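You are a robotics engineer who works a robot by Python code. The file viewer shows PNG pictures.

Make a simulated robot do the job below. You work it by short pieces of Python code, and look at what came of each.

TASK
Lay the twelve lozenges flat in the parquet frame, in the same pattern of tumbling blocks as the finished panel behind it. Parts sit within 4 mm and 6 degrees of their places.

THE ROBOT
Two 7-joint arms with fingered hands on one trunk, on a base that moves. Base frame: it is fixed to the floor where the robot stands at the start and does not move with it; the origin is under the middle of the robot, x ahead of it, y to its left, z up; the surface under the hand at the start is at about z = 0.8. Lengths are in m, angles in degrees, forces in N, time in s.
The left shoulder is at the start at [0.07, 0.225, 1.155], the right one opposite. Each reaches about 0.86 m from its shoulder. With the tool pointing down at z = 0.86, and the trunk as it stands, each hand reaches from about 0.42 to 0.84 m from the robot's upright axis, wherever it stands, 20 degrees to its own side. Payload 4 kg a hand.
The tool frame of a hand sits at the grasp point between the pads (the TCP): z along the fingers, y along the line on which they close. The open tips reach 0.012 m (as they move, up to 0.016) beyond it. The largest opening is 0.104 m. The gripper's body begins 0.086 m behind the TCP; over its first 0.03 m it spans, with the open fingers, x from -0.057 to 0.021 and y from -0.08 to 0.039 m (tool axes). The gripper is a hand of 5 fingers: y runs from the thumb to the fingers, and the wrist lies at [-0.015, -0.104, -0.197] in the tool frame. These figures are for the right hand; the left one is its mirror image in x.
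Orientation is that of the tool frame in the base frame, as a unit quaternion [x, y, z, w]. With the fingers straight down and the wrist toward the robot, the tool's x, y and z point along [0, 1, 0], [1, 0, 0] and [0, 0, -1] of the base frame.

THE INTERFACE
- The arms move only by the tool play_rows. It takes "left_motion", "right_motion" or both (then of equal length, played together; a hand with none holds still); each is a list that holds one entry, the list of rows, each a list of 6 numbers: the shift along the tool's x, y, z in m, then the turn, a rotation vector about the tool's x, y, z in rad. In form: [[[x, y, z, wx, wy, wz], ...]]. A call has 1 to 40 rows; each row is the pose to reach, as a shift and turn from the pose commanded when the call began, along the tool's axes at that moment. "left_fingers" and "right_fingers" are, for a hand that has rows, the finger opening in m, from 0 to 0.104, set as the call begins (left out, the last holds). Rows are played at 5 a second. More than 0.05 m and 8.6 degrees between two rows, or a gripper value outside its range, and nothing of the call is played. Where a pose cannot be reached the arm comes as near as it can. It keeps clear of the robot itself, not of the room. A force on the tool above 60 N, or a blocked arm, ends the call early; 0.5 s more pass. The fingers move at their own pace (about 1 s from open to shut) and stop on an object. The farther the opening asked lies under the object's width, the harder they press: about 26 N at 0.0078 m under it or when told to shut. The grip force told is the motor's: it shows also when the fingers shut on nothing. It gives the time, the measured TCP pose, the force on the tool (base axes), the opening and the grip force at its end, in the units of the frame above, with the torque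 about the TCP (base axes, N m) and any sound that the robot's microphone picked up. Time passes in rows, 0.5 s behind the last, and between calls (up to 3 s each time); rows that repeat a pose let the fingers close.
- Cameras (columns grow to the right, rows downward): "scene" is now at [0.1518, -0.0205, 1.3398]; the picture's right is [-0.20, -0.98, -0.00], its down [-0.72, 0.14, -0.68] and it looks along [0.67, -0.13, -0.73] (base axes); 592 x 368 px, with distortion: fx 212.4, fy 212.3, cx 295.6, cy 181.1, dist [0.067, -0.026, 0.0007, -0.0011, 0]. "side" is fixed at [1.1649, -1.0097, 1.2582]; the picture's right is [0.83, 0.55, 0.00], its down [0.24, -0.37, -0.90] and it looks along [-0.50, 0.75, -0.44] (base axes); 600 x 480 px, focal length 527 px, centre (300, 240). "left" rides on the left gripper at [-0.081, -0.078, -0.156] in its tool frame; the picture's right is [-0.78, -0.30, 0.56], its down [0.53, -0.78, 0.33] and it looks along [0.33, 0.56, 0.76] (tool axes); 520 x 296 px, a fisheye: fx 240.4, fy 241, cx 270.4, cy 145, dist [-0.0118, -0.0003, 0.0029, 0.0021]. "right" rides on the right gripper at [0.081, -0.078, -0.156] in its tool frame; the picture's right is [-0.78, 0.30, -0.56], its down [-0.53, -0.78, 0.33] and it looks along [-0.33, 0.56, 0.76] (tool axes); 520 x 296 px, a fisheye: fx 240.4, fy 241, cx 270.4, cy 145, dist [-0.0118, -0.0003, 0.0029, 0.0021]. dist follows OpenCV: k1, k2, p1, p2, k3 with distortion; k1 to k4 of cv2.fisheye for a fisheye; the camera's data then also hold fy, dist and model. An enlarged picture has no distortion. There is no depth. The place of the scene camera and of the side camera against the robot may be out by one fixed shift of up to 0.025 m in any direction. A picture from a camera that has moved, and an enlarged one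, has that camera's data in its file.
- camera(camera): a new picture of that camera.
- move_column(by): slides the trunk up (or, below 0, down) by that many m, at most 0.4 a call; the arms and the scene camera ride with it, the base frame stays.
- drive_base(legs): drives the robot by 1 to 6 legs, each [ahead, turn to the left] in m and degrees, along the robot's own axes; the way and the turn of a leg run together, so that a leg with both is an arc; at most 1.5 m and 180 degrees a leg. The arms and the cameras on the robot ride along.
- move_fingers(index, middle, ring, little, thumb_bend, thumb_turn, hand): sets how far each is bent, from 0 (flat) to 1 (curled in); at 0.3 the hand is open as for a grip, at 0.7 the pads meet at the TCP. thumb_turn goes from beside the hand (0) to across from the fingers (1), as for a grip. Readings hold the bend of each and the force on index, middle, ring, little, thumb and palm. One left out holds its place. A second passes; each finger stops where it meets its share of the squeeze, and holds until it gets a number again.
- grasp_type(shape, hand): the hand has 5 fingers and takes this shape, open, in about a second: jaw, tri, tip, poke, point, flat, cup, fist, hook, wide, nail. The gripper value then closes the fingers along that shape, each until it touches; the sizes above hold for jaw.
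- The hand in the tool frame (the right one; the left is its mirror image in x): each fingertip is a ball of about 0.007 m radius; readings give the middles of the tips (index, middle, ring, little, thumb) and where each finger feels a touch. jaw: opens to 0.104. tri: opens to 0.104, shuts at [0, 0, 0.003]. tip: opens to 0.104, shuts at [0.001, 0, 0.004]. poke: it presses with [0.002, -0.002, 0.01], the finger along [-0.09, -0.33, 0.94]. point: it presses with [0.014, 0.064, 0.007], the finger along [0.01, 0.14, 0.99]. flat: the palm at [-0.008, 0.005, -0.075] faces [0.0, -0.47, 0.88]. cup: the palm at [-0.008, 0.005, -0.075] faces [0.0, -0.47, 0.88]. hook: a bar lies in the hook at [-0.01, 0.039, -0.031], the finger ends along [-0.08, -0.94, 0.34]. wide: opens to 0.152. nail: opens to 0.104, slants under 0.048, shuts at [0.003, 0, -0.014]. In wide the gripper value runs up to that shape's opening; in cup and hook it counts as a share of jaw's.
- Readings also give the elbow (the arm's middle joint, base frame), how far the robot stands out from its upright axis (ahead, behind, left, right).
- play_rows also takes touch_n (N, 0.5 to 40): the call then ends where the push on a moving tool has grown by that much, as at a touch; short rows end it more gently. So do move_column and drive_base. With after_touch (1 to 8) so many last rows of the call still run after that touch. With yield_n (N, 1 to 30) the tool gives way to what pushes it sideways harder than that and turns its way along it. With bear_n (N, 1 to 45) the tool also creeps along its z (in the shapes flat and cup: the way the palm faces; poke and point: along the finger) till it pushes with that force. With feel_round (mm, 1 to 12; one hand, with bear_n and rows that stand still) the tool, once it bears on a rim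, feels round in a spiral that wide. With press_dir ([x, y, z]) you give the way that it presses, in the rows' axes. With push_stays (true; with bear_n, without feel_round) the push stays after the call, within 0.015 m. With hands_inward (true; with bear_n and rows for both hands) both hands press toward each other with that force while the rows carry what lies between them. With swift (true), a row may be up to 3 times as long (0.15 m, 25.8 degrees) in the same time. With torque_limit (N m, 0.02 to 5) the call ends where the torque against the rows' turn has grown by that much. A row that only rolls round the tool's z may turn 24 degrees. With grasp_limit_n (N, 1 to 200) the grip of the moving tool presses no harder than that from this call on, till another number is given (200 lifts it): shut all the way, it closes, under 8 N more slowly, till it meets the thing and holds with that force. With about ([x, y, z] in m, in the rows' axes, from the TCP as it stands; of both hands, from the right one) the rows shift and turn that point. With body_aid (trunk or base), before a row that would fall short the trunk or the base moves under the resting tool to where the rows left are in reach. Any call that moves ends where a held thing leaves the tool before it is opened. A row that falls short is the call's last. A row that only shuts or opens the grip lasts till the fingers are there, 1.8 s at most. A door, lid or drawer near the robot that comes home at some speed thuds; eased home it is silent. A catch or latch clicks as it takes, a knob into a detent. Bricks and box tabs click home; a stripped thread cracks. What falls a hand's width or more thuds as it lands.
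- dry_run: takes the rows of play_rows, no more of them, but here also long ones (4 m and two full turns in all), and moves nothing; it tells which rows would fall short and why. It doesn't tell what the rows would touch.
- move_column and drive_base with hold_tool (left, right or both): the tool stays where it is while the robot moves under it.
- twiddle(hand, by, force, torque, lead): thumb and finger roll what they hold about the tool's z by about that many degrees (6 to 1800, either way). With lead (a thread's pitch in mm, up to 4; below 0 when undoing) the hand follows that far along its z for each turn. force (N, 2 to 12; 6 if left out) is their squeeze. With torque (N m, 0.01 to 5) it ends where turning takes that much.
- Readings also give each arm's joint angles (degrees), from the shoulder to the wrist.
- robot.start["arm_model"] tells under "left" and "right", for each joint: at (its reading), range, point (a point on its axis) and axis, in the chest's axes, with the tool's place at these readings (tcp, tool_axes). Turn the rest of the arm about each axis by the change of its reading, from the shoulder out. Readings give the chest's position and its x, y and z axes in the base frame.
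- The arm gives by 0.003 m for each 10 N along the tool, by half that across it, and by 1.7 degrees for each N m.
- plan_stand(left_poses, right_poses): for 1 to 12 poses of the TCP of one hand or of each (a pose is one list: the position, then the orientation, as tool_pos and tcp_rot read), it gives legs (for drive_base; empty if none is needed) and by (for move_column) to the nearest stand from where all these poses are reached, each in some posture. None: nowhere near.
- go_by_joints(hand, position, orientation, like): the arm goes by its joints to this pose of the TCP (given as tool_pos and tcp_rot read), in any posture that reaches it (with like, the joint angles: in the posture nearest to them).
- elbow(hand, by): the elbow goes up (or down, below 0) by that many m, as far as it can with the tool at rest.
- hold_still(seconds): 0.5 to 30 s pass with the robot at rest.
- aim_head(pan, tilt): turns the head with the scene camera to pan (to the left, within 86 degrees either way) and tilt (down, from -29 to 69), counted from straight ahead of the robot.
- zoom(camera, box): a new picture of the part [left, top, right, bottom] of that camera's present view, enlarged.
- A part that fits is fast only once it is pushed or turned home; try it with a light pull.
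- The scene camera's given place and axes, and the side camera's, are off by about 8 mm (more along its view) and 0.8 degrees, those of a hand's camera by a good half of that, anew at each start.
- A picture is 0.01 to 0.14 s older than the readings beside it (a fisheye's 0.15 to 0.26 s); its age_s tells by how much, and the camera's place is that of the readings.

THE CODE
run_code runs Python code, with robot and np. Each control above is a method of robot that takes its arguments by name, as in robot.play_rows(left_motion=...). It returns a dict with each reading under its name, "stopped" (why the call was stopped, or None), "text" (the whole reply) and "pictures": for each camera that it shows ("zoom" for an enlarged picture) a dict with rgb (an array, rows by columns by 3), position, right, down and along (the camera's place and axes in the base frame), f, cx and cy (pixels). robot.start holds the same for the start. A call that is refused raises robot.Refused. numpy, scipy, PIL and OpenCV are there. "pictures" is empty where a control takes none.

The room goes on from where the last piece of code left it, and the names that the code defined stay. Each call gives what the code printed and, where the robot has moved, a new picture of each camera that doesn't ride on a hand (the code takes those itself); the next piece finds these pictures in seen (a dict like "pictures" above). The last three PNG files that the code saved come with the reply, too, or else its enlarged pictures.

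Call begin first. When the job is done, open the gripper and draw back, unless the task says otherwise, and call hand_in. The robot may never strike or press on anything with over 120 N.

Request:
begin()

```text
The code runs in /workdir/runs/start0.
time_s: 0.0
left_tool_pos: [0.5727, 0.0861, 1.0919]
left_tcp_rot: [0.707, 0.707, 0.0, 0.0]
left_wrist_force: [0.0, -0.2, -0.3]
left_torque: [0.02, 0.0, -0.02]
left_finger_gap: 0.1037
left_grip_force: 0.0
left_shape: jaw
left_bend: [0.3, 0.3, 0.3, 0.3, 0.3, 0.97]
left_finger forces: [0.0, 0.0, 0.0, 0.1, 0.1, 0.1]
left_fingertips: [[-0.006, 0.0587, 0.0027], [0.0104, 0.059, 0.0033], [0.028, 0.0605, 0.0002], [0.0433, 0.0568, -0.0189], [0.0003, -0.0587, 0.0022]]
left_joint angles: [72.9, 16.7, -41.6, 100.9, 38.5, -115.2, 48.6]
left_elbow: [0.381, 0.307, 1.0723]
right_tool_pos: [0.453, -0.3407, 1.13]
right_tcp_rot: [0.707, 0.707, 0.0, 0.0]
right_wrist_force: [-0.1, 0.3, 0.5]
right_torque: [0.02, 0.0, 0.01]
right_finger_gap: 0.1037
right_grip_force: 0.1
right_shape: jaw
right_bend: [0.3, 0.3, 0.3, 0.3, 0.3, 0.97]
right_finger forces: [0.1, 0.0, 0.0, 0.1, 0.0, 0.1]
right_fingertips: [[0.0063, 0.0581, 0.0027], [-0.0116, 0.059, 0.004], [-0.0275, 0.0592, 0.0], [-0.0428, 0.0575, -0.019], [0.0002, -0.0586, 0.0023]]
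right_joint angles: [1.5, 115.7, 17.8, 120.5, 99.0, -62.5, 40.1]
right_elbow: [0.085, -0.5207, 1.3047]
trunk travel left (down, up): [-0.65, 0.29]
robot x, y, heading: [0.0022, 0.0042, -0.0]
stands out: [0.649, 0.27, 0.38, 0.6]
chest position: [0.0001, -0.0002, 1.1552]
chest axes: [[1.0, 0.0, -0.0002], [0.0, 1.0, 0.0001], [0.0002, -0.0001, 1.0]]
head pan, tilt: [-11.3, 47.2]
at 0 s; pictures: scene, side
```

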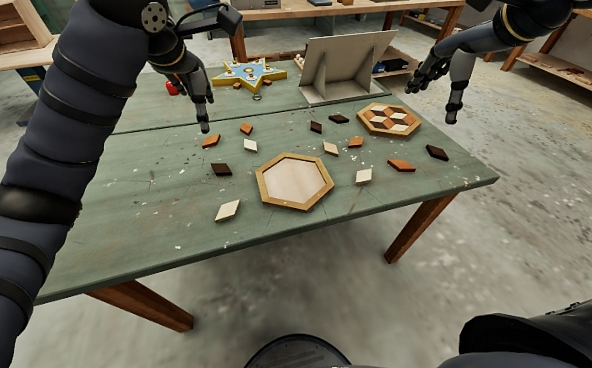

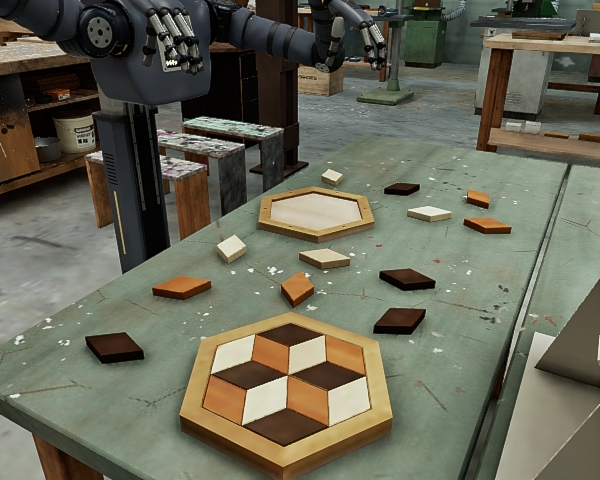

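```python
import numpy as np, cv2, json
from PIL import Image
print(robot.start.keys())
for k,v in robot.start['pictures'].items():
    print(k,{a:(b if a!='rgb' else b.shape) for a,b in v.items()})
print(robot.start['arm_model'])
z1=robot.zoom(camera='scene',box=[190,90,470,240])
print(z1['text'])
p=z1['pictures']['zoom'];print({a:(b if a!='rgb' else b.shape) for a,b in p.items()})
z2=robot.zoom(camera='side',box=[160,290,420,480])
z3=robot.zoom(camera='side',box=[220,160,420,280])
```

```text
dict_keys(['stopped', 'text', 'time_s', 'left_tool_pos', 'left_tcp_rot', 'left_wrist_force', 'left_torque', 'left_finger_gap', 'left_grip_force', 'left_shape', 'left_bend', 'left_finger forces', 'left_fingertips', 'left_joint angles', 'left_elbow', 'right_tool_pos', 'right_tcp_rot', 'right_wrist_force', 'right_torque', 'right_finger_gap', 'right_grip_force', 'right_shape', 'right_bend', 'right_finger forces', 'right_fingertips', 'right_joint angles', 'right_elbow', 'trunk travel left (down, up)', 'robot x, y, heading', 'stands out', 'chest position', 'chest axes', 'head pan, tilt', 'pictures', 'arm_model'])
scene {'position': array([ 0.1518, -0.0205,  1.3398]), 'right': array([-1.965e-01, -9.805e-01, -1.000e-04]), 'down': array([-0.7196,  0.1443, -0.6793]), 'along': array([ 0.6661, -0.1334, -0.7339]), 'f': 212.4, 'cx': 295.6, 'cy': 181.1, 'fy': 212.3, 'dist': array([ 0.067 , -0.026 ,  0.0007, -0.0011,  0.    ]), 'model': 'radial', 'age_s': 0.117, 'rgb': (368, 592, 3)}
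right {'position': array([ 0.3764, -0.2606,  1.2852]), 'right': array([ 0.2966, -0.7749,  0.5581]), 'down': array([-0.7769, -0.5357, -0.3309]), 'along': array([ 0.5554, -0.3355, -0.7609]), 'f': 240.4, 'cx': 270.4, 'cy': 145.0, 'fy': 241.0, 'dist': array([-0.0118, -0.0003,  0.0029,  0.0021]), 'model': 'fisheye', 'age_s': 0.182, 'rgb': (296, 520, 3)}
left {'position': array([0.4954, 0.0046, 1.2476]), 'right': array([-0.2951, -0.7762, -0.5572]), 'down': array([-0.7779,  0.5338, -0.3315]), 'along': array([ 0.5547,  0.3356, -0.7613]), 'f': 240.4, 'cx': 270.4, 'cy': 145.0, 'fy': 241.0, 'dist': array([-0.0118, -0.0003,  0.0029,  0.0021]), 'model': 'fisheye', 'age_s': 0.218, 'rgb': (296, 520, 3)}
side {'position': array([ 1.1649, -1.0097,  1.2582]), 'right': array([0.8338, 0.552 , 0.    ]), 'down': array([ 0.2423, -0.3661, -0.8985]), 'along': array([-0.496 ,  0.7492, -0.439 ]), 'f': 527.0, 'cx': 300.0, 'cy': 240.0, 'age_s': 0.123, 'rgb': (480, 600, 3)}
{'left': {'at': [72.87, 16.73, -41.6, 100.92, 38.5, -115.17, 48.59], 'range': [[-66.0, 170.0], [-23.0, 147.0], [-147.0, 147.0], [2.0, 144.0], [-164.0, 164.0], [-115.0, 115.0], [-172.0, 172.0]], 'point': [[0.0698, 0.1551, 0.0001], [0.0698, 0.2251, 0.0001], [0.1604, 0.2536, -0.0279], [0.3799, 0.3074, -0.0798], [0.4214, 0.2433, -0.0134], [0.4682, 0.1002, 0.1341], [0.5014, 0.1002, 0.0902]], 'axis': [[0.0, -1.0, 0.0001], [0.2944, 0.0001, 0.9557], [-0.9152, -0.2878, 0.282], [0.0102, -0.7163, -0.6977], [-0.2221, 0.6787, -0.7], [-0.5989, -0.6615, -0.4514], [-0.6019, 0.0001, 0.7985]], 'slides': [False, False, False, False, False, False, False], 'tcp': [0.5727, 0.0852, -0.0631], 'tool_axes': [[-0.0001, 1.0, -0.0001], [1.0, 0.0001, 0.0001], [0.0001, -0.0001, -1.0]]}, 'right': {'at': [1.53, 115.71, 17.8, 120.49, 98.95, -62.47, 40.1], 'range':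 [[-66.0, 170.0], [-23.0, 147.0], [-147.0, 147.0], [2.0, 144.0], [-164.0, 164.0], [-115.0, 115.0], [-172.0, 172.0]], 'point': [[0.0698, -0.1549, 0.0001], [0.0698, -0.2249, 0.0001], [0.0687, -0.3141, 0.043], [0.0849, -0.5195, 0.1493], [0.1756, -0.477, 0.1637], [0.3484, -0.3566, 0.1719], [0.3815, -0.3566, 0.128]], 'axis': [[0.0, -1.0, 0.0001], [-0.9996, 0.0, -0.0268], [-0.0116, -0.901, 0.4338], [-0.3286, 0.4131, 0.8493], [0.8197, 0.5714, 0.0392], [0.5145, -0.7647, 0.3879], [0.602, 0.0001, -0.7985]], 'slides': [False, False, False, False, False, False, False], 'tcp': [0.4528, -0.3416, -0.0253], 'tool_axes': [[-0.0002, 1.0, -0.0001], [1.0, 0.0002, 0.0003], [0.0003, -0.0001, -1.0]]}}
2.17 times; it has an f, cx and cy of its own
{'position': array([ 0.1518, -0.0205,  1.3398]), 'right': array([-1.965e-01, -9.805e-01, -1.000e-04]), 'down': array([-0.7196,  0.1443, -0.6793]), 'along': array([ 0.6661, -0.1334, -0.7339]), 'f': 460.0, 'cx': 225.0, 'cy': 220.7, 'age_s': 0.117, 'rgb': (373, 592, 3)}
at 0 s; pictures: 002_zoom.png, 003_zoom.png, 004_zoom.png
```

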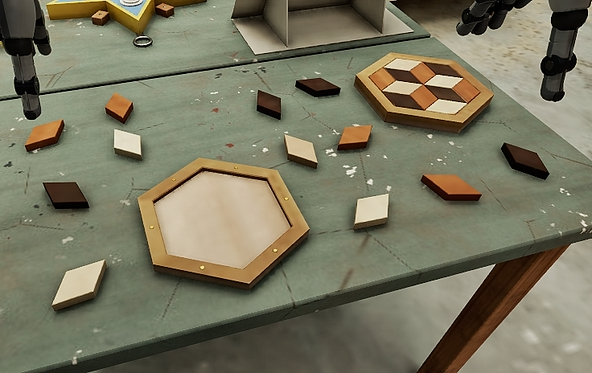

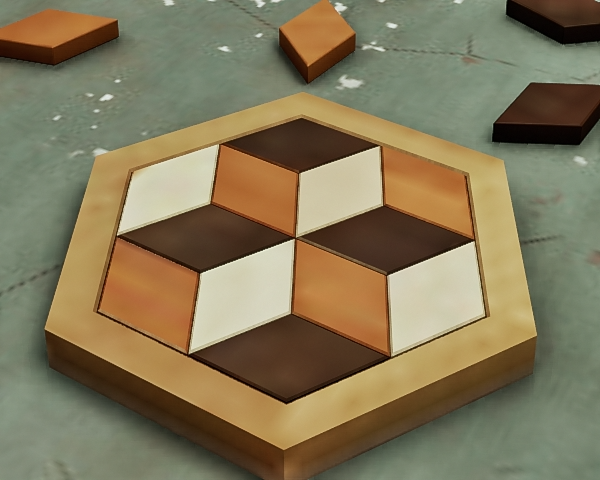

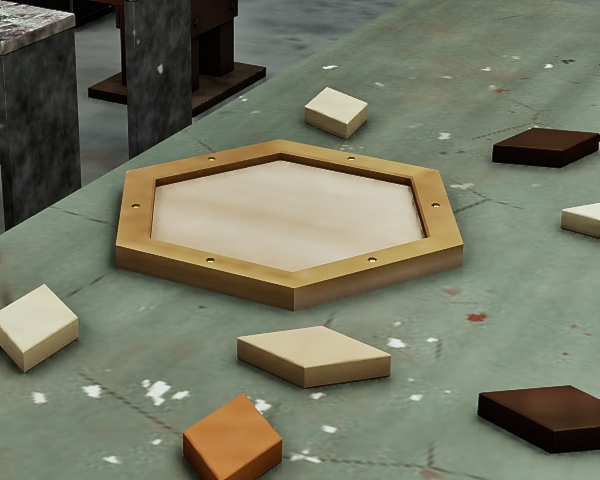

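```python
from scipy.spatial.transform import Rotation as Rot
from scipy.optimize import least_squares
def proj(p,P):
    P=np.atleast_2d(np.asarray(P,float))
    d=P-np.asarray(p['position'])
    X=d@p['right'];Y=d@p['down'];Z=d@p['along']
    x=X/Z;y=Y/Z
    m=p.get('model');fy=p.get('fy',p['f'])
    if m=='fisheye':
        r=np.hypot(X,Y);th=np.arctan2(r,Z);k=p['dist']
        td=th*(1+k[0]*th**2+k[1]*th**4+k[2]*th**6+k[3]*th**8)
        x=X/np.maximum(r,1e-9)*td;y=Y/np.maximum(r,1e-9)*td
    elif m=='radial':
        k1,k2,p1,p2,k3=p['dist'];r2=x*x+y*y
        s=1+k1*r2+k2*r2**2+k3*r2**3
        x,y=x*s+2*p1*x*y+p2*(r2+2*x*x), y*s+p1*(r2+2*y*y)+2*p2*x*y
    return np.stack([p['f']*x+p['cx'],fy*y+p['cy']],1)
def ray(p,uv):
    uv=np.atleast_2d(np.asarray(uv,float));m=p.get('model');fy=p.get('fy',p['f'])
    K=np.array([[p['f'],0,p['cx']],[0,fy,p['cy']],[0,0,1]])
    if m=='fisheye': n=cv2.fisheye.undistortPoints(uv.reshape(-1,1,2),K,np.array(p['dist'])).reshape(-1,2)
    elif m=='radial': n=cv2.undistortPoints(uv.reshape(-1,1,2),K,np.array(p['dist'])).reshape(-1,2)
    else: n=(uv-[p['cx'],p['cy']])/[p['f'],fy]
    d=n[:,:1]*p['right']+n[:,1:]*p['down']+p['along']
    return d/np.linalg.norm(d,axis=1,keepdims=True)
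def hit(p,uv,z):
    d=ray(p,uv);o=np.asarray(p['position'])
    return o+d*((z-o[2])/d[:,2:3])
def ortho(p,xr,yr,z,res):
    # image up=+x, left=+y
    xs=np.arange(xr[1],xr[0],-res);ys=np.arange(yr[1],yr[0],-res)
    X,Y=np.meshgrid(xs,ys,indexing='ij')
    uv=proj(p,np.stack([X.ravel(),Y.ravel(),np.full(X.size,z)],1)).reshape(X.shape+(2,)).astype(np.float32)
    return cv2.remap(p['rgb'],uv[...,0],uv[...,1],cv2.INTER_CUBIC)
def grid(im,xr,yr,res,step=0.05):
    im=np.ascontiguousarray(im.copy())
    for x in np.arange(np.ceil(xr[0]/step)*step,xr[1],step):
        r=int(round((xr[1]-x)/res));cv2.line(im,(0,r),(12,r),(0,255,255),1);cv2.putText(im,'%.2f'%x,(14,r+4),0,0.4,(0,255,255),1)
    for y in np.arange(np.ceil(yr[0]/step)*step,yr[1],step):
        c=int(round((yr[1]-y)/res));cv2.line(im,(c,0),(c,12),(0,255,255),1);cv2.putText(im,'%.2f'%y,(c-16,24),0,0.4,(0,255,255),1)
    return im
def save(im,n): Image.fromarray(im).save(n)
S0=robot.start['pictures']
xr=(0.35,1.0);yr=(-0.65,0.3)
save(grid(ortho(z1['pictures']['zoom'],xr,yr,0.81,0.001),xr,yr,0.001),'o1.png')
save(grid(ortho(S0['side'],xr,yr,0.81,0.001),xr,yr,0.001),'o2.png')
save(np.vstack([S0['left']['rgb'],S0['right']['rgb']]),'h.png')
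```

```text
at 0 s; pictures: o1.png, o2.png, h.png
```

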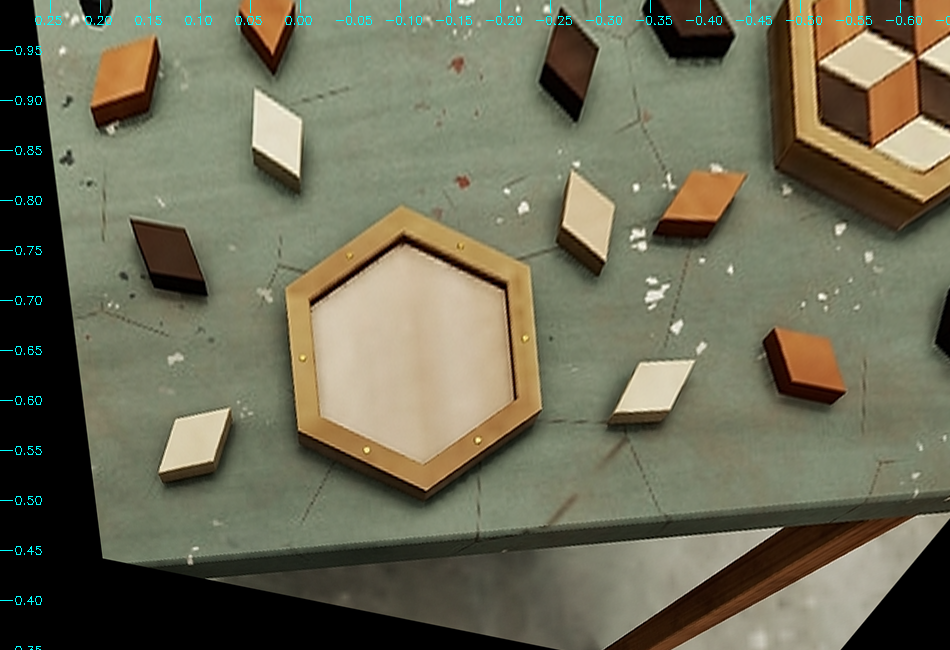

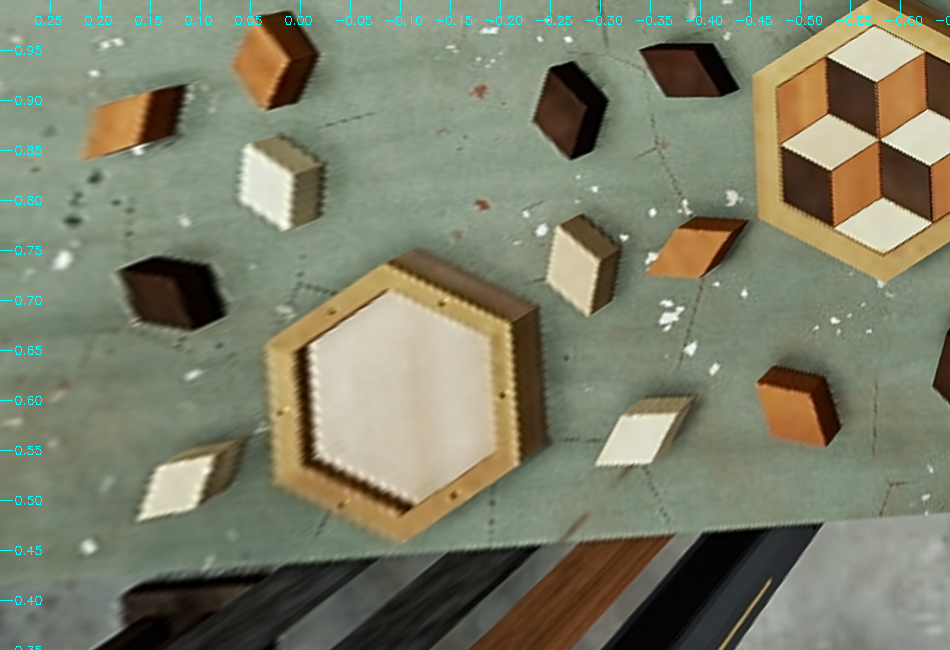

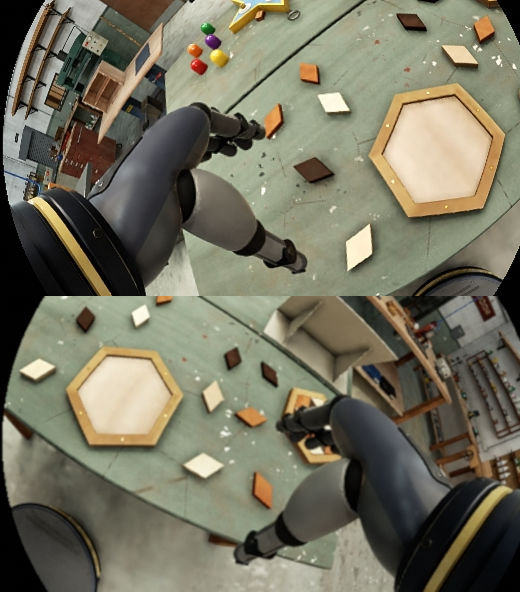

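```python
import time
def zoom(cam,box):
    return robot.zoom(camera=cam,box=[int(round(b)) for b in box])['pictures']['zoom']
def meta(p): return {a:(b if a!='rgb' else b.shape) for a,b in p.items()}
t=time.time()
zl=zoom('left',[300,70,520,230]); print(meta(zl),time.time()-t)
zr=zoom('right',[40,40,240,160]); print(meta(zr))
zs=zoom('scene',[240,145,350,215]); print(meta(zs))
```

```text
{'position': array([0.4954, 0.0046, 1.2476]), 'right': array([-0.2951, -0.7762, -0.5572]), 'down': array([-0.7779,  0.5338, -0.3315]), 'along': array([ 0.5547,  0.3356, -0.7613]), 'f': 297.8, 'cx': -37.1, 'cy': 247.2, 'age_s': 0.218, 'rgb': (520, 520, 3)} 2.36439847946167
{'position': array([ 0.3764, -0.2606,  1.2852]), 'right': array([ 0.2966, -0.7749,  0.5581]), 'down': array([-0.7769, -0.5357, -0.3309]), 'along': array([ 0.5554, -0.3355, -0.7609]), 'f': 347.8, 'cx': 564.1, 'cy': 371.7, 'age_s': 0.182, 'rgb': (520, 520, 3)}
{'position': array([ 0.1518, -0.0205,  1.3398]), 'right': array([-1.965e-01, -9.805e-01, -1.000e-04]), 'down': array([-0.7196,  0.1443, -0.6793]), 'along': array([ 0.6661, -0.1334, -0.7339]), 'f': 1133.9, 'cx': 298.8, 'cy': 192.3, 'age_s': 0.117, 'rgb': (373, 592, 3)}
at 0 s; pictures: 005_zoom.png, 006_zoom.png, 007_zoom.png
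```

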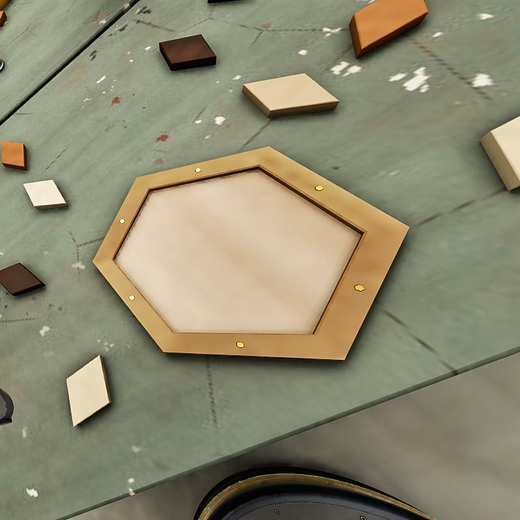

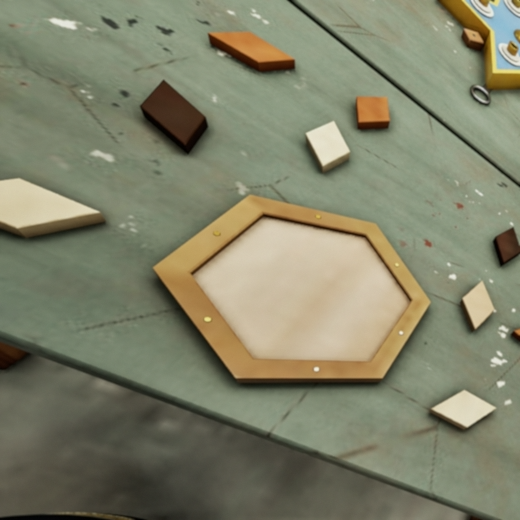

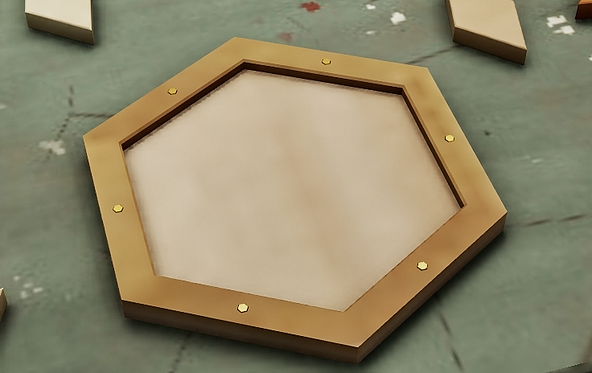

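```python
def tri(obs):
    A=np.zeros((3,3));b=np.zeros(3)
    for p,uv in obs:
        d=ray(p,uv)[0];M=np.eye(3)-np.outer(d,d);A+=M;b+=M@np.asarray(p['position'])
    return np.linalg.solve(A,b)
ps=[(172.5,91),(326,61),(449.5,138),(422,265.5),(242.5,308),(118,208.5)]
pl=[(122,221),(198,170),(319,187.5),(359.5,288),(240,344),(132,297)]
pr=[(318,216),(397,264),(401,332.5),(316,369),(207,319),(217,233)]
np.set_printoptions(precision=4,suppress=True,linewidth=150)
for i in range(6):
    print(tri([(zl,pl[i]),(zr,pr[i])]),tri([(zl,pl[i]),(zr,pr[i]),(zs,ps[i])]))
xr=(0.4,1.05);yr=(-0.75,0.3)
save(grid(ortho(S0['scene'],xr,yr,0.828,0.001),xr,yr,0.001),'o1.png')
save(grid(ortho(S0['side'],xr,yr,0.828,0.001),xr,yr,0.001),'o2.png')
```

```text
[ 0.6941 -0.0497  0.817 ] [ 0.6852 -0.0509  0.8454]
[ 0.7012 -0.1575  0.818 ] [ 0.6929 -0.1532  0.8456]
[ 0.6114 -0.2177  0.8187] [ 0.6071 -0.2107  0.8474]
[ 0.5139 -0.17    0.8191] [ 0.5146 -0.1661  0.8485]
[ 0.507  -0.0627  0.8191] [ 0.5078 -0.0646  0.8473]
[ 0.5965 -0.003   0.8184] [ 0.5923 -0.0072  0.8468]
at 0 s; pictures: o1.png, o2.png
```

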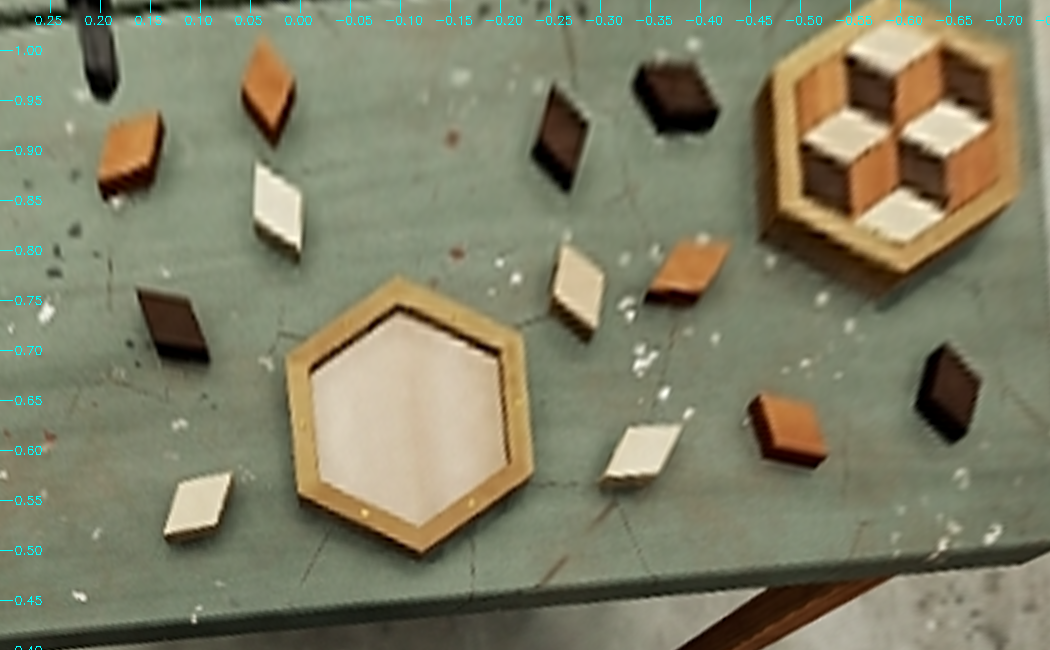

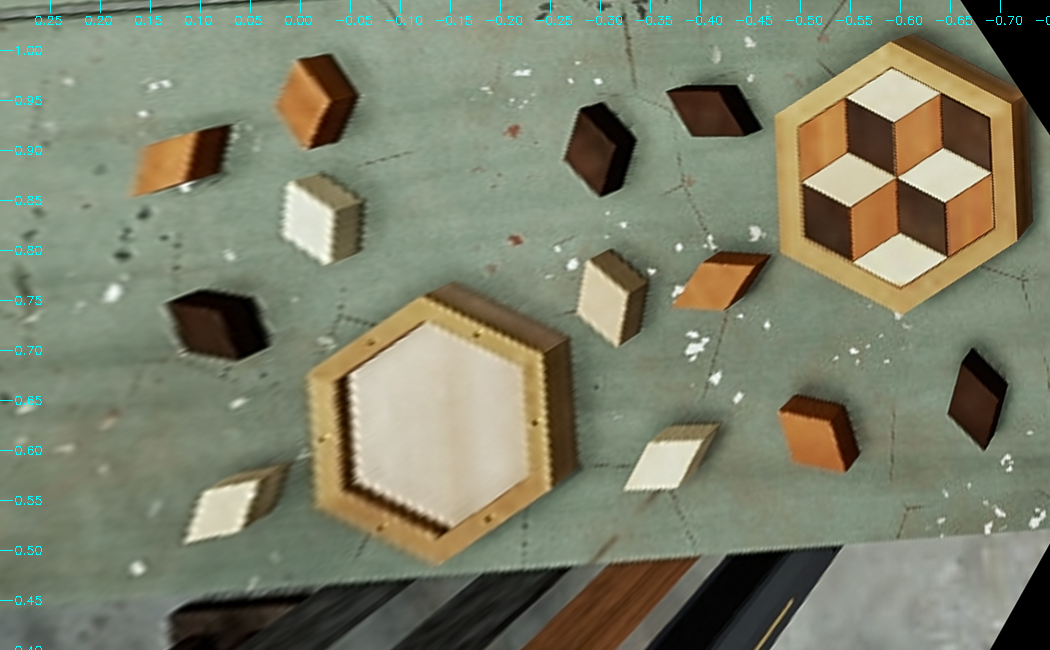

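```python
ST={'r':robot.start}
def upd(r):
    if 'right_tool_pos' in r: ST['r']=r
    return r
def pose(h,r=None):
    r=r or ST['r'];return np.array(r[h+'_tool_pos'],float),Rot.from_quat(r[h+'_tcp_rot'])
R0=Rot.from_matrix(np.array([[0,1,0],[1,0,0],[0,0,-1.]]).T)
def Ryaw(a): return Rot.from_euler('z',a,degrees=True)*R0   # tool y at heading a
def yaw_of(R):
    y=R.as_matrix()[:,1];return np.degrees(np.arctan2(y[1],y[0]))
CMD={h:pose(h) for h in('left','right')}
def mkrows(p0,Ra,p1,Rb,step=0.03,astep=7.0,n=None):
    d=Ra.inv().apply(np.asarray(p1)-p0);w=(Ra.inv()*Rb).as_rotvec()
    if n is None: n=max(1,int(np.ceil(max(np.linalg.norm(d)/step,np.degrees(np.linalg.norm(w))/astep))))
    return [[float(v) for v in np.r_[d*k/n,w*k/n]] for k in range(1,n+1)]
def dry(h,p,R,step=0.1,astep=20):
    rows=mkrows(*CMD[h],p,R,step,astep)
    return robot.dry_run(**{h+'_motion':[rows]})
for h in('right','left'):
    for a in(-90,-60,-30,0,30,60,90,120):
        r=dry(h,[0.604,-0.11,0.83],Ryaw(a))
        print(h,a,r['text'][:400].replace('\n',' | '))
print(r.keys())
```

```text
right -90 right hand would fall short: row 3, 4, 5 (row 3: joint 1, 2 at its end (1 is at the shoulder); short by 0.006 m and 1.0 degrees; another posture of the arm reaches the last pose; with body_aid the robot looks for a place from which the rows are in reach) | right fingertips at the last pose, as now bent (base frame): [[0.61, -0.169, 0.827], [0.593, -0.17, 0.826], [0.576, -0.17, 0.83], [0.561, -0.168,
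right -60 right hand would fall short: row 4, 5 (row 4: joint 1, 2 at its end (1 is at the shoulder); short by 0.06 m and 9.0 degrees; another posture of the arm reaches the last pose; with body_aid the robot looks for a place from which the rows are in reach) | right fingertips at the last pose, as now bent (base frame): [[0.638, -0.158, 0.827], [0.624, -0.168, 0.826], [0.609, -0.176, 0.83], [0.595, -0.182, 
right -30 right hand would fall short: row 4, 5 (row 4: joint 1, 2 at its end (1 is at the shoulder); short by 0.031 m and 2.0 degrees; another posture of the arm reaches the last pose; with body_aid the robot looks for a place from which the rows are in reach) | right fingertips at the last pose, as now bent (base frame): [[0.657, -0.135, 0.827], [0.65, -0.15, 0.826], [0.641, -0.165, 0.83], [0.632, -0.177, 0
right 0 right hand would fall short: row 5 (row 5: joint 1, 2 at its end (1 is at the shoulder); short by 0.081 m and 0.0 degrees; another posture of the arm reaches the last pose; with body_aid the robot looks for a place from which the rows are in reach) | right fingertips at the last pose, as now bent (base frame): [[0.662, -0.105, 0.827], [0.663, -0.122, 0.826], [0.663, -0.139, 0.83], [0.661, -0.154, 0.
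right 30 right hand would fall short: row 5 (row 5: joint 1, 2 at its end (1 is at the shoulder); short by 0.059 m and 4.0 degrees; another posture of the arm reaches the last pose; with body_aid the robot looks for a place from which the rows are in reach) | right fingertips at the last pose, as now bent (base frame): [[0.651, -0.077, 0.827], [0.661, -0.091, 0.826], [0.669, -0.106, 0.83], [0.675, -0.12, 0.8
right 60 right hand would fall short: row 5 (row 5: joint 1, 2 at its end (1 is at the shoulder); short by 0.06 m and 9.0 degrees; another posture of the arm reaches the last pose; with body_aid the robot looks for a place from which the rows are in reach) | right fingertips at the last pose, as now bent (base frame): [[0.628, -0.058, 0.827], [0.643, -0.065, 0.826], [0.658, -0.074, 0.83], [0.67, -0.083, 0.84
right 90 right hand would fall short: row 5 (row 5: joint 1, 2 at its end (1 is at the shoulder); short by 0.078 m and 17.0 degrees; another posture of the arm reaches the last pose; with body_aid the robot looks for a place from which the rows are in reach) | right fingertips at the last pose, as now bent (base frame): [[0.598, -0.053, 0.827], [0.615, -0.052, 0.826], [0.632, -0.052, 0.83], [0.647, -0.054, 0
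right 120 right hand would fall short: row 6, 7 (row 6: joint 1, 2, 5 at its end (1 is at the shoulder); short by 0.046 m and 14.0 degrees; another posture of the arm reaches the last pose; with body_aid the robot looks for a place from which the rows are in reach) | right fingertips at the last pose, as now bent (base frame): [[0.57, -0.064, 0.827], [0.584, -0.054, 0.826], [0.599, -0.046, 0.83], [0.613, -0.0
left -90 every row is in reach | left fingertips at the last pose, as now bent (base frame): [[0.598, -0.169, 0.827], [0.615, -0.17, 0.826], [0.632, -0.171, 0.83], [0.647, -0.168, 0.849], [0.604, -0.052, 0.828]]
left -60 every row is in reach | left fingertips at the last pose, as now bent (base frame): [[0.628, -0.164, 0.827], [0.643, -0.157, 0.826], [0.658, -0.149, 0.83], [0.67, -0.139, 0.849], [0.575, -0.06, 0.828]]
left -30 every row is in reach | left fingertips at the last pose, as now bent (base frame): [[0.651, -0.145, 0.827], [0.661, -0.131, 0.826], [0.67, -0.117, 0.83], [0.675, -0.102, 0.849], [0.553, -0.082, 0.828]]
left 0 every row is in reach | left fingertips at the last pose, as now bent (base frame): [[0.662, -0.117, 0.827], [0.663, -0.1, 0.826], [0.664, -0.083, 0.83], [0.661, -0.068, 0.849], [0.545, -0.111, 0.828]]
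left 30 every row is in reach | left fingertips at the last pose, as now bent (base frame): [[0.657, -0.087, 0.827], [0.65, -0.072, 0.826], [0.642, -0.057, 0.83], [0.632, -0.045, 0.849], [0.553, -0.141, 0.828]]
left 60 left hand would fall short: row 4 (row 4: the arm would meet the robot's body; short by 0.029 m and 5.0 degrees; no clear posture reaches the last pose from here; it does with the base 0.1 m ahead and 0.0 to the left; it does with the tool turned by [-7.0, -13.0, 0.0] degrees about the base axes; with body_aid the robot looks for a place from which the rows are in reach) | left fingertips at the las
left 90 left hand would fall short: row 4, 5 (row 4: the arm would meet the robot's body; short by 0.006 m and 2.0 degrees; no clear posture reaches the last pose from here; it does with the tool turned by [-21.0, -21.0, 0.0] degrees about the base axes; with body_aid the robot looks for a place from which the rows are in reach) | left fingertips at the last pose, as now bent (base frame): [[0.61, -0.053, 0
left 120 left hand would fall short: row 5, 6, 7 (row 5: joint 2 at its end (1 is at the shoulder); short by 0.008 m and 3.0 degrees; no clear posture reaches the last pose from here; it does with the base 0.3 m ahead and 0.0 to the left; with body_aid the robot looks for a place from which the rows are in reach) | left fingertips at the last pose, as now bent (base frame): [[0.58, -0.058, 0.827], [0.565, -0
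dict_keys(['stopped', 'text', 'left hand would fall short', 'left fingertips at the last pose, as now bent (base frame)', 'pictures'])
at 0 s; pictures: scene, side
```

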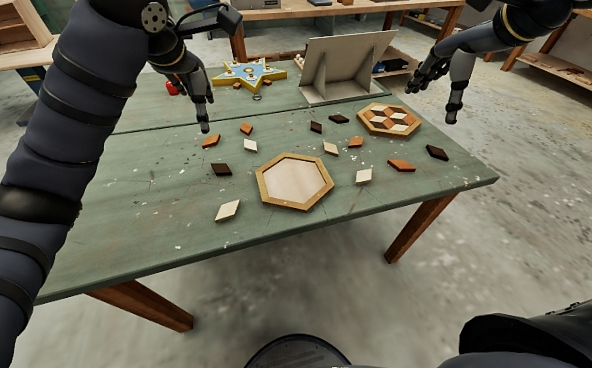

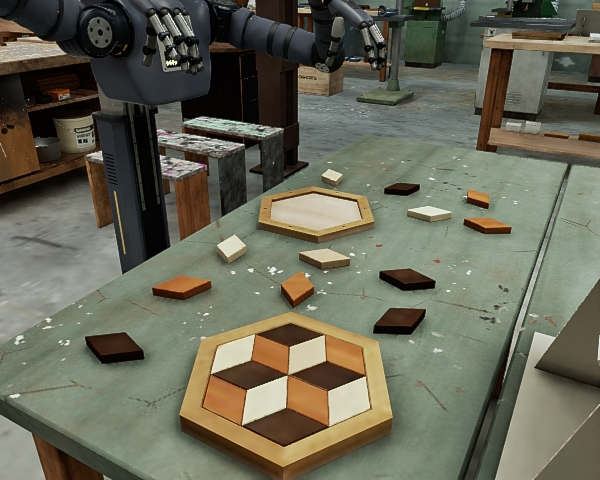

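```python
AM=robot.start['arm_model']
def _rod(a,t):
    K=np.array([[0,-a[2],a[1]],[a[2],0,-a[0]],[-a[1],a[0],0]]);return np.eye(3)+np.sin(t)*K+(1-np.cos(t))*K@K
AX={h:[np.array(a)/np.linalg.norm(a) for a in AM[h]['axis']] for h in AM}
PT={h:np.array(AM[h]['point']) for h in AM}
def fk(h,q,full=False):
    m=AM[h];R=np.eye(3);t=np.zeros(3);axs=[];pts=[]
    for i in range(7):
        axs.append(R@AX[h][i]);pts.append(R@PT[h][i]+t)
        Ri=_rod(AX[h][i],np.radians(q[i]-m['at'][i]));ti=PT[h][i]-Ri@PT[h][i]
        t=R@ti+t;R=R@Ri
    p=R@np.array(m['tcp'])+t;Rt=R@np.array(m['tool_axes']).T
    return (p,Rt,np.array(axs),np.array(pts)) if full else (p,Rt)
def ik(h,p,R,q0,iters=80,center=0.05):
    rng=np.array(AM[h]['range']);q=np.array(q0,float);Rm=R.as_matrix();mid=rng.mean(1);half=(rng[:,1]-rng[:,0])/2
    for it in range(iters):
        pp,Rt,ax,pt=fk(h,q,True)
        e=np.r_[p-pp,0.3*Rot.from_matrix(Rm@Rt.T).as_rotvec()]
        J=np.vstack([np.cross(ax,pp-pt).T,0.3*ax.T])
        Ji=J.T@np.linalg.inv(J@J.T+1e-4*np.eye(6))
        u=(q-mid)/half
        dq=Ji@e
        if it<iters-10: dq=dq+(np.eye(7)-Ji@J)@(-center*10*u**5-center*u)
        s=np.abs(dq).max()
        if s>0.25:dq*=0.25/s
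        q=np.clip(q+np.degrees(dq),rng[:,0],rng[:,1])
    pp,Rt,ax,pt=fk(h,q,True)
    err=np.linalg.norm(p-pp)+0.3*np.linalg.norm(Rot.from_matrix(Rm@Rt.T).as_rotvec())
    return q,err,np.minimum(q-rng[:,0],rng[:,1]-q).min(),pt[3]
ch=np.array([0,0,1.1552])
qs={'right':[60,40,-40,70,40,-60,40],'left':[60,40,-40,70,40,-60,40]}
for h in('right','left'):
  for a in range(-120,150,30):
    q,e,m,el=ik(h,np.array([0.604,-0.11,0.83])-ch,Ryaw(a),qs[h])
    print(h,a,q.round(0),round(e,4),round(m),el+ch)
```

```text
right -120 [  60.  -21.   -0.   33.  -38. -115.  128.] 0.0527 0 [ 0.3482 -0.1079  1.0207]
right -90 [  46.  -20.  -11.   59.  -45. -115.   95.] 0.0062 0 [ 0.3059 -0.1105  0.9542]
right -60 [  75.   15.  -90.   77.   45. -103.  121.] 0.0 12 [ 0.3819 -0.2919  1.0692]
right -30 [ 62.  23. -74.  90.  27. -95.  89.] 0.0 20 [ 0.3467 -0.3371  1.0139]
right 0 [ 53.  29. -62.  96.  28. -79.  57.] 0.0 36 [ 0.3135 -0.3702  0.9857]
right 30 [ 52.  33. -58.  92.  47. -64.  20.] 0.0 51 [ 0.3016 -0.3915  0.9887]
right 60 [ 54.  32. -55.  81.  72. -64. -25.] 0.0 51 [ 0.3109 -0.3837  0.9943]
right 90 [ 59.  25. -54.  64.  89. -78. -63.] 0.0 37 [ 0.3395 -0.3487  1.0096]
right 120 [ 68.  14. -61.  41.  95. -94. -98.] 0.0 21 [ 0.3747 -0.2899  1.0452]
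left -120 [ 72. -17. -47.  16.  75. -86. -94.] 0.0271 6 [0.3701 0.1157 1.0706]
left -90 [ 66.  -4. -60.  44.  80. -69. -55.] 0.0 19 [0.3726 0.1836 1.0292]
left -60 [ 62.   3. -66.  64.  60. -59.  -8.] 0.0 26 [0.366  0.2259 1.0084]
left -30 [ 61.   3. -70.  72.  36. -66.  35.] 0.0 26 [0.3623 0.2209 1.0012]
left 0 [ 63.  -4. -74.  69.  24. -81.  69.] 0.0 19 [0.3643 0.1842 1.0108]
left 30 [ 67. -14. -79.  54.  26. -93.  95.] 0.0 9 [0.3625 0.1261 1.0377]
left 60 [ 71. -23. -75.  23.  27. -98. 111.] 0.1267 0 [0.3516 0.0784 1.0638]
left 90 [  75.  -23.  -46.    2.    7. -104.  131.] 0.287 0 [0.3615 0.083  1.0917]
left 120 [  76.  -23.  -30.    2.    5. -108.  158.] 0.2515 0 [0.3648 0.087  1.0985]
at 0 s; pictures: none, as the robot has not moved
```

```python
def show(r,h):
    p,R=pose(h,r)
    tilt=np.degrees(np.arccos(-R.as_matrix()[2,2]))
    print(h,'t',r.get('time_s'),'p',p,'yaw %.1f tilt %.1f'%(yaw_of(R),tilt),'F',r[h+'_wrist_force'],'gap',r[h+'_finger_gap'],'grip',r[h+'_grip_force'],'stop',r['stopped'])
def move(h,p,R=None,step=0.03,astep=7.0,fingers=None,hold=0,quiet=False,n=None,**kw):
    p0,Ra=CMD[h]
    p=np.asarray(p,float)
    if R is None:R=Ra
    rows=mkrows(p0,Ra,p,R,step,astep,n);rows+= [rows[-1]]*hold
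    a={h+'_motion':[rows]}
    if fingers is not None:a[h+'_fingers']=float(fingers)
    r=upd(robot.play_rows(**a,**kw))
    short='short' in r['text']
    if r['stopped'] or short or 'bear_n' in kw or 'yield_n' in kw: CMD[h]=pose(h)
    else: CMD[h]=(p,R)
    if short: print(r['text'][:600])
    if not quiet: show(r,h)
    return r
def chest(): return np.array(ST['r']['chest position']),np.array(ST['r']['chest axes']).T
def ikw(h,p,R,q0=None):
    c,A=chest()
    return ik(h,A.T@(np.asarray(p)-c),Rot.from_matrix(A.T)*R,qs[h] if q0 is None else q0)
def goj(h,p,R):
    q,e,m,el=ikw(h,p,R)
    r=upd(robot.go_by_joints(hand=h,position=[float(v) for v in p],orientation=[float(v) for v in R.as_quat()],like=[float(v) for v in q]))
    CMD[h]=(np.array(p,float),R);show(r,h);print(q.round(0),r[h+'_joint angles'])
    return r
r=move('left',[0.55,0.3,1.05],Ryaw(-20))
print(r['text'])
r=goj('right',[0.58,-0.27,1.02],Ryaw(20))
print(r['text'])
```

```text
left t 2.5 p [0.5498 0.2988 1.05  ] yaw -19.8 tilt 0.0 F [-0.3, 0.5, 0.0] gap 0.1037 grip 0.0 stop None
time_s: 2.5
left_tool_pos: [0.5498, 0.2988, 1.05]
left_tcp_rot: [0.818, 0.575, 0.0, 0.0]
left_wrist_force: [-0.3, 0.5, 0.0]
left_torque: [-0.01, 0.02, -0.01]
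left_finger_gap: 0.1037
left_grip_force: 0.0
left_shape: jaw
left_bend: [0.3, 0.3, 0.3, 0.3, 0.3, 0.97]
left_finger forces: [0.1, 0.0, 0.0, 0.0, 0.0, 0.0]
left_fingertips: [[-0.006, 0.0587, 0.0027], [0.0104, 0.059, 0.0033], [0.028, 0.0605, 0.0002], [0.0433, 0.0568, -0.0189], [0.0003, -0.0587, 0.0022]]
left_joint angles: [62.8, 58.4, -36.2, 106.1, 72.0, -87.0, 16.1]
left_elbow: [0.2393, 0.5004, 1.0835]
right_tool_pos: [0.453, -0.3405, 1.1301]
right_tcp_rot: [0.707, 0.707, 0.0, 0.0]
right_wrist_force: [0.0, -0.2, 0.1]
right_torque: [0.0, -0.03, -0.02]
right_finger_gap: 0.1037
right_grip_force: 0.0
right_shape: jaw
right_bend: [0.3, 0.3, 0.3, 0.3, 0.3, 0.97]
right_finger forces: [0.0, 0.0, 0.0, 0.0, 0.0, 0.1]
right_fingertips: [[0.0063, 0.0581, 0.0027], [-0.0116, 0.059, 0.004], [-0.0275, 0.0592, 0.0], [-0.0428, 0.0575, -0.019], [0.0002, -0.0586, 0.0023]]
right_joint angles: [1.5, 115.8, 17.9, 120.3, 99.1, -62.5, 40.0]
right_elbow: [0.0872, -0.5167, 1.3011]
left joints allow a turn about the tool's z of: [160.0, -170.0]
trunk travel left (down, up): [-0.65, 0.29]
robot x, y, heading: [0.0022, 0.0042, -0.0]
stands out: [0.628, 0.27, 0.58, 0.599]
chest position: [0.0002, -0.0006, 1.1541]
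chest axes: [[1.0, 0.0, 0.0], [0.0, 1.0, -0.0003], [0.0, 0.0003, 1.0]]
head pan, tilt: [-11.3, 47.2]
right t 5.5 p [ 0.5798 -0.2699  1.0201] yaw 19.9 tilt 0.4 F [0.8, 0.3, -0.5] gap 0.1038 grip 0.0 stop None
[ 74.  58. -58. 102.  73. -75.  21.] [73.3, 57.8, -56.6, 102.3, 72.2, -76.1, 20.3]
time_s: 5.5
left_tool_pos: [0.5507, 0.3005, 1.0513]
left_tcp_rot: [0.818, 0.575, 0.0, 0.0]
left_wrist_force: [0.2, 1.0, 0.3]
left_torque: [0.01, 0.0, -0.01]
left_finger_gap: 0.1037
left_grip_force: 0.0
left_shape: jaw
left_bend: [0.3, 0.3, 0.3, 0.3, 0.3, 0.97]
left_finger forces: [0.0, 0.1, 0.0, 0.0, 0.0, 0.0]
left_fingertips: [[-0.006, 0.0587, 0.0027], [0.0104, 0.059, 0.0033], [0.028, 0.0605, 0.0002], [0.0433, 0.0568, -0.0189], [0.0003, -0.0587, 0.0022]]
left_joint angles: [61.7, 57.8, -34.6, 106.1, 71.4, -87.8, 15.7]
left_elbow: [0.2387, 0.4966, 1.0822]
right_tool_pos: [0.5798, -0.2699, 1.0201]
right_tcp_rot: [0.574, 0.819, -0.003, -0.001]
right_wrist_force: [0.8, 0.3, -0.5]
right_torque: [0.0, 0.02, 0.0]
right_finger_gap: 0.1038
right_grip_force: 0.0
right_shape: jaw
right_bend: [0.3, 0.3, 0.3, 0.3, 0.3, 0.97]
right_finger forces: [0.1, 0.0, 0.1, 0.1, 0.1, 0.0]
right_fingertips: [[0.0063, 0.0581, 0.0027], [-0.0116, 0.059, 0.004], [-0.0275, 0.0592, 0.0], [-0.0428, 0.0575, -0.019], [0.0002, -0.0586, 0.0023]]
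right_joint angles: [73.3, 57.8, -56.6, 102.3, 72.2, -76.1, 20.3]
right_elbow: [0.2518, -0.4956, 1.1116]
trunk travel left (down, up): [-0.65, 0.29]
robot x, y, heading: [0.0022, 0.0042, -0.0]
stands out: [0.659, 0.27, 0.578, 0.573]
chest position: [0.0006, -0.0009, 1.1548]
chest axes: [[1.0, 0.0, -0.0002], [0.0, 1.0, 0.0001], [0.0002, -0.0001, 1.0]]
head pan, tilt: [-11.3, 47.2]
at 6 s; pictures: scene, side
```

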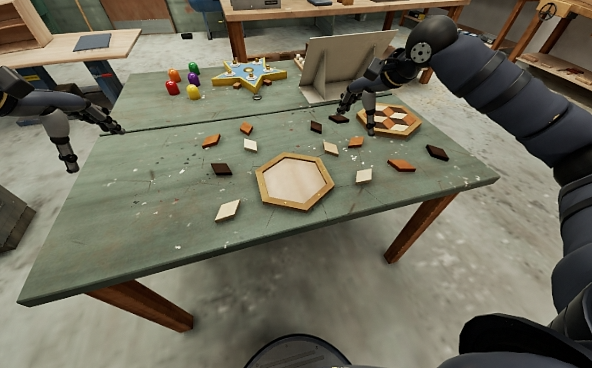

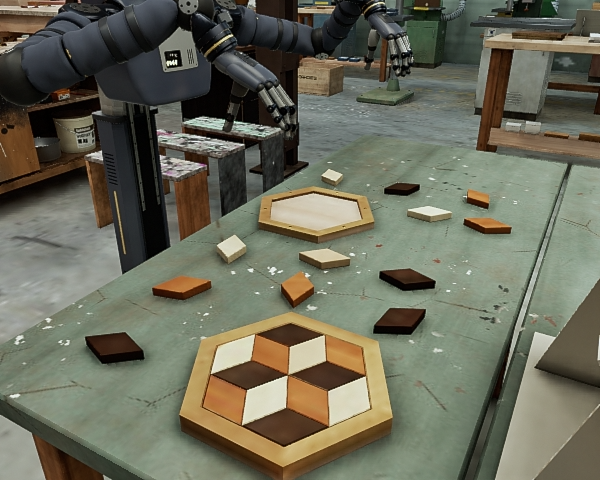

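```python
SZ={'left':(520,296),'right':(520,296),'scene':(592,368),'side':(600,480)}
def cam(c):
    r=robot.camera(camera=c);return r['pictures'][c]
def zoom_pts(c,p,P,margin=4,minsz=0):
    uv=proj(p,P);W,H=SZ[c]
    lo=uv.min(0)-margin;hi=uv.max(0)+margin
    m=(lo+hi)/2;s=np.maximum(hi-lo,minsz)/2;lo=m-s;hi=m+s
    box=[max(0,lo[0]),max(0,lo[1]),min(W,hi[0]),min(H,hi[1])]
    return zoom(c,box)
def circ(c,r,z,n=12,a0=0):
    a=np.radians(a0+np.arange(n)*360/n);return np.stack([c[0]+r*np.cos(a),c[1]+r*np.sin(a),np.full(n,z)],1)
FC=np.array([0.604,-0.110])
CAL={'right':[],'left':[]}
def calshot(h,p,R):
    move(h,p,R,hold=3)
    raw=cam(h);z=zoom_pts(h,raw,circ(FC,0.125,0.818),0)
    CAL[h].append(dict(raw=raw,z=z,pose=pose(h)))
    return raw,z
for a,z in((0,0.95),(45,0.93),(90,0.95)):
    off=Rot.from_euler('z',a,degrees=True).apply([-0.03,-0.10,0])
    calshot('right',np.r_[FC,z]+off,Ryaw(a))
save(np.vstack([c['raw']['rgb'] for c in CAL['right']]),'a.png')
save(np.hstack([c['z']['rgb'] for c in CAL['right']]),'b.png')
```

```text
code7:4: RuntimeWarning: invalid value encountered in arccos
  tilt=np.degrees(np.arccos(-R.as_matrix()[2,2]))
right t 7.0 p [ 0.575  -0.2115  0.9496] yaw -0.1 tilt nan F [0.3, 0.7, -0.1] gap 0.1038 grip 0.0 stop None
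right t 9.5 p [ 0.654  -0.2035  0.9299] yaw 45.2 tilt 0.2 F [-0.5, -0.7, 0.0] gap 0.1038 grip 0.0 stop None
time_s: 11.3
left_tool_pos: [0.5505, 0.3005, 1.0513]
left_tcp_rot: [0.818, 0.575, 0.0, 0.0]
left_wrist_force: [-0.3, -0.3, 0.9]
left_torque: [0.01, 0.0, 0.03]
left_finger_gap: 0.1037
left_grip_force: 0.0
left_shape: jaw
left_bend: [0.3, 0.3, 0.3, 0.3, 0.3, 0.97]
left_finger forces: [0.1, 0.0, 0.0, 0.0, 0.0, 0.0]
left_fingertips: [[-0.006, 0.0587, 0.0027], [0.0104, 0.059, 0.0033], [0.028, 0.0605, 0.0002], [0.0433, 0.0568, -0.0189], [0.0003, -0.0587, 0.0022]]
left_joint angles: [61.7, 57.8, -34.6, 106.1, 71.3, -87.8, 15.7]
left_elbow: [0.2387, 0.4966, 1.0822]
right_tool_pos: [0.7006, -0.1441, 0.
right t 11.3 p [ 0.7006 -0.1441  0.9496] yaw 87.4 tilt 0.3 F [0.3, -0.2, 0.5] gap 0.1038 grip 0.1 stop None
at 11 s; pictures: scene, side, a.png, b.png
```

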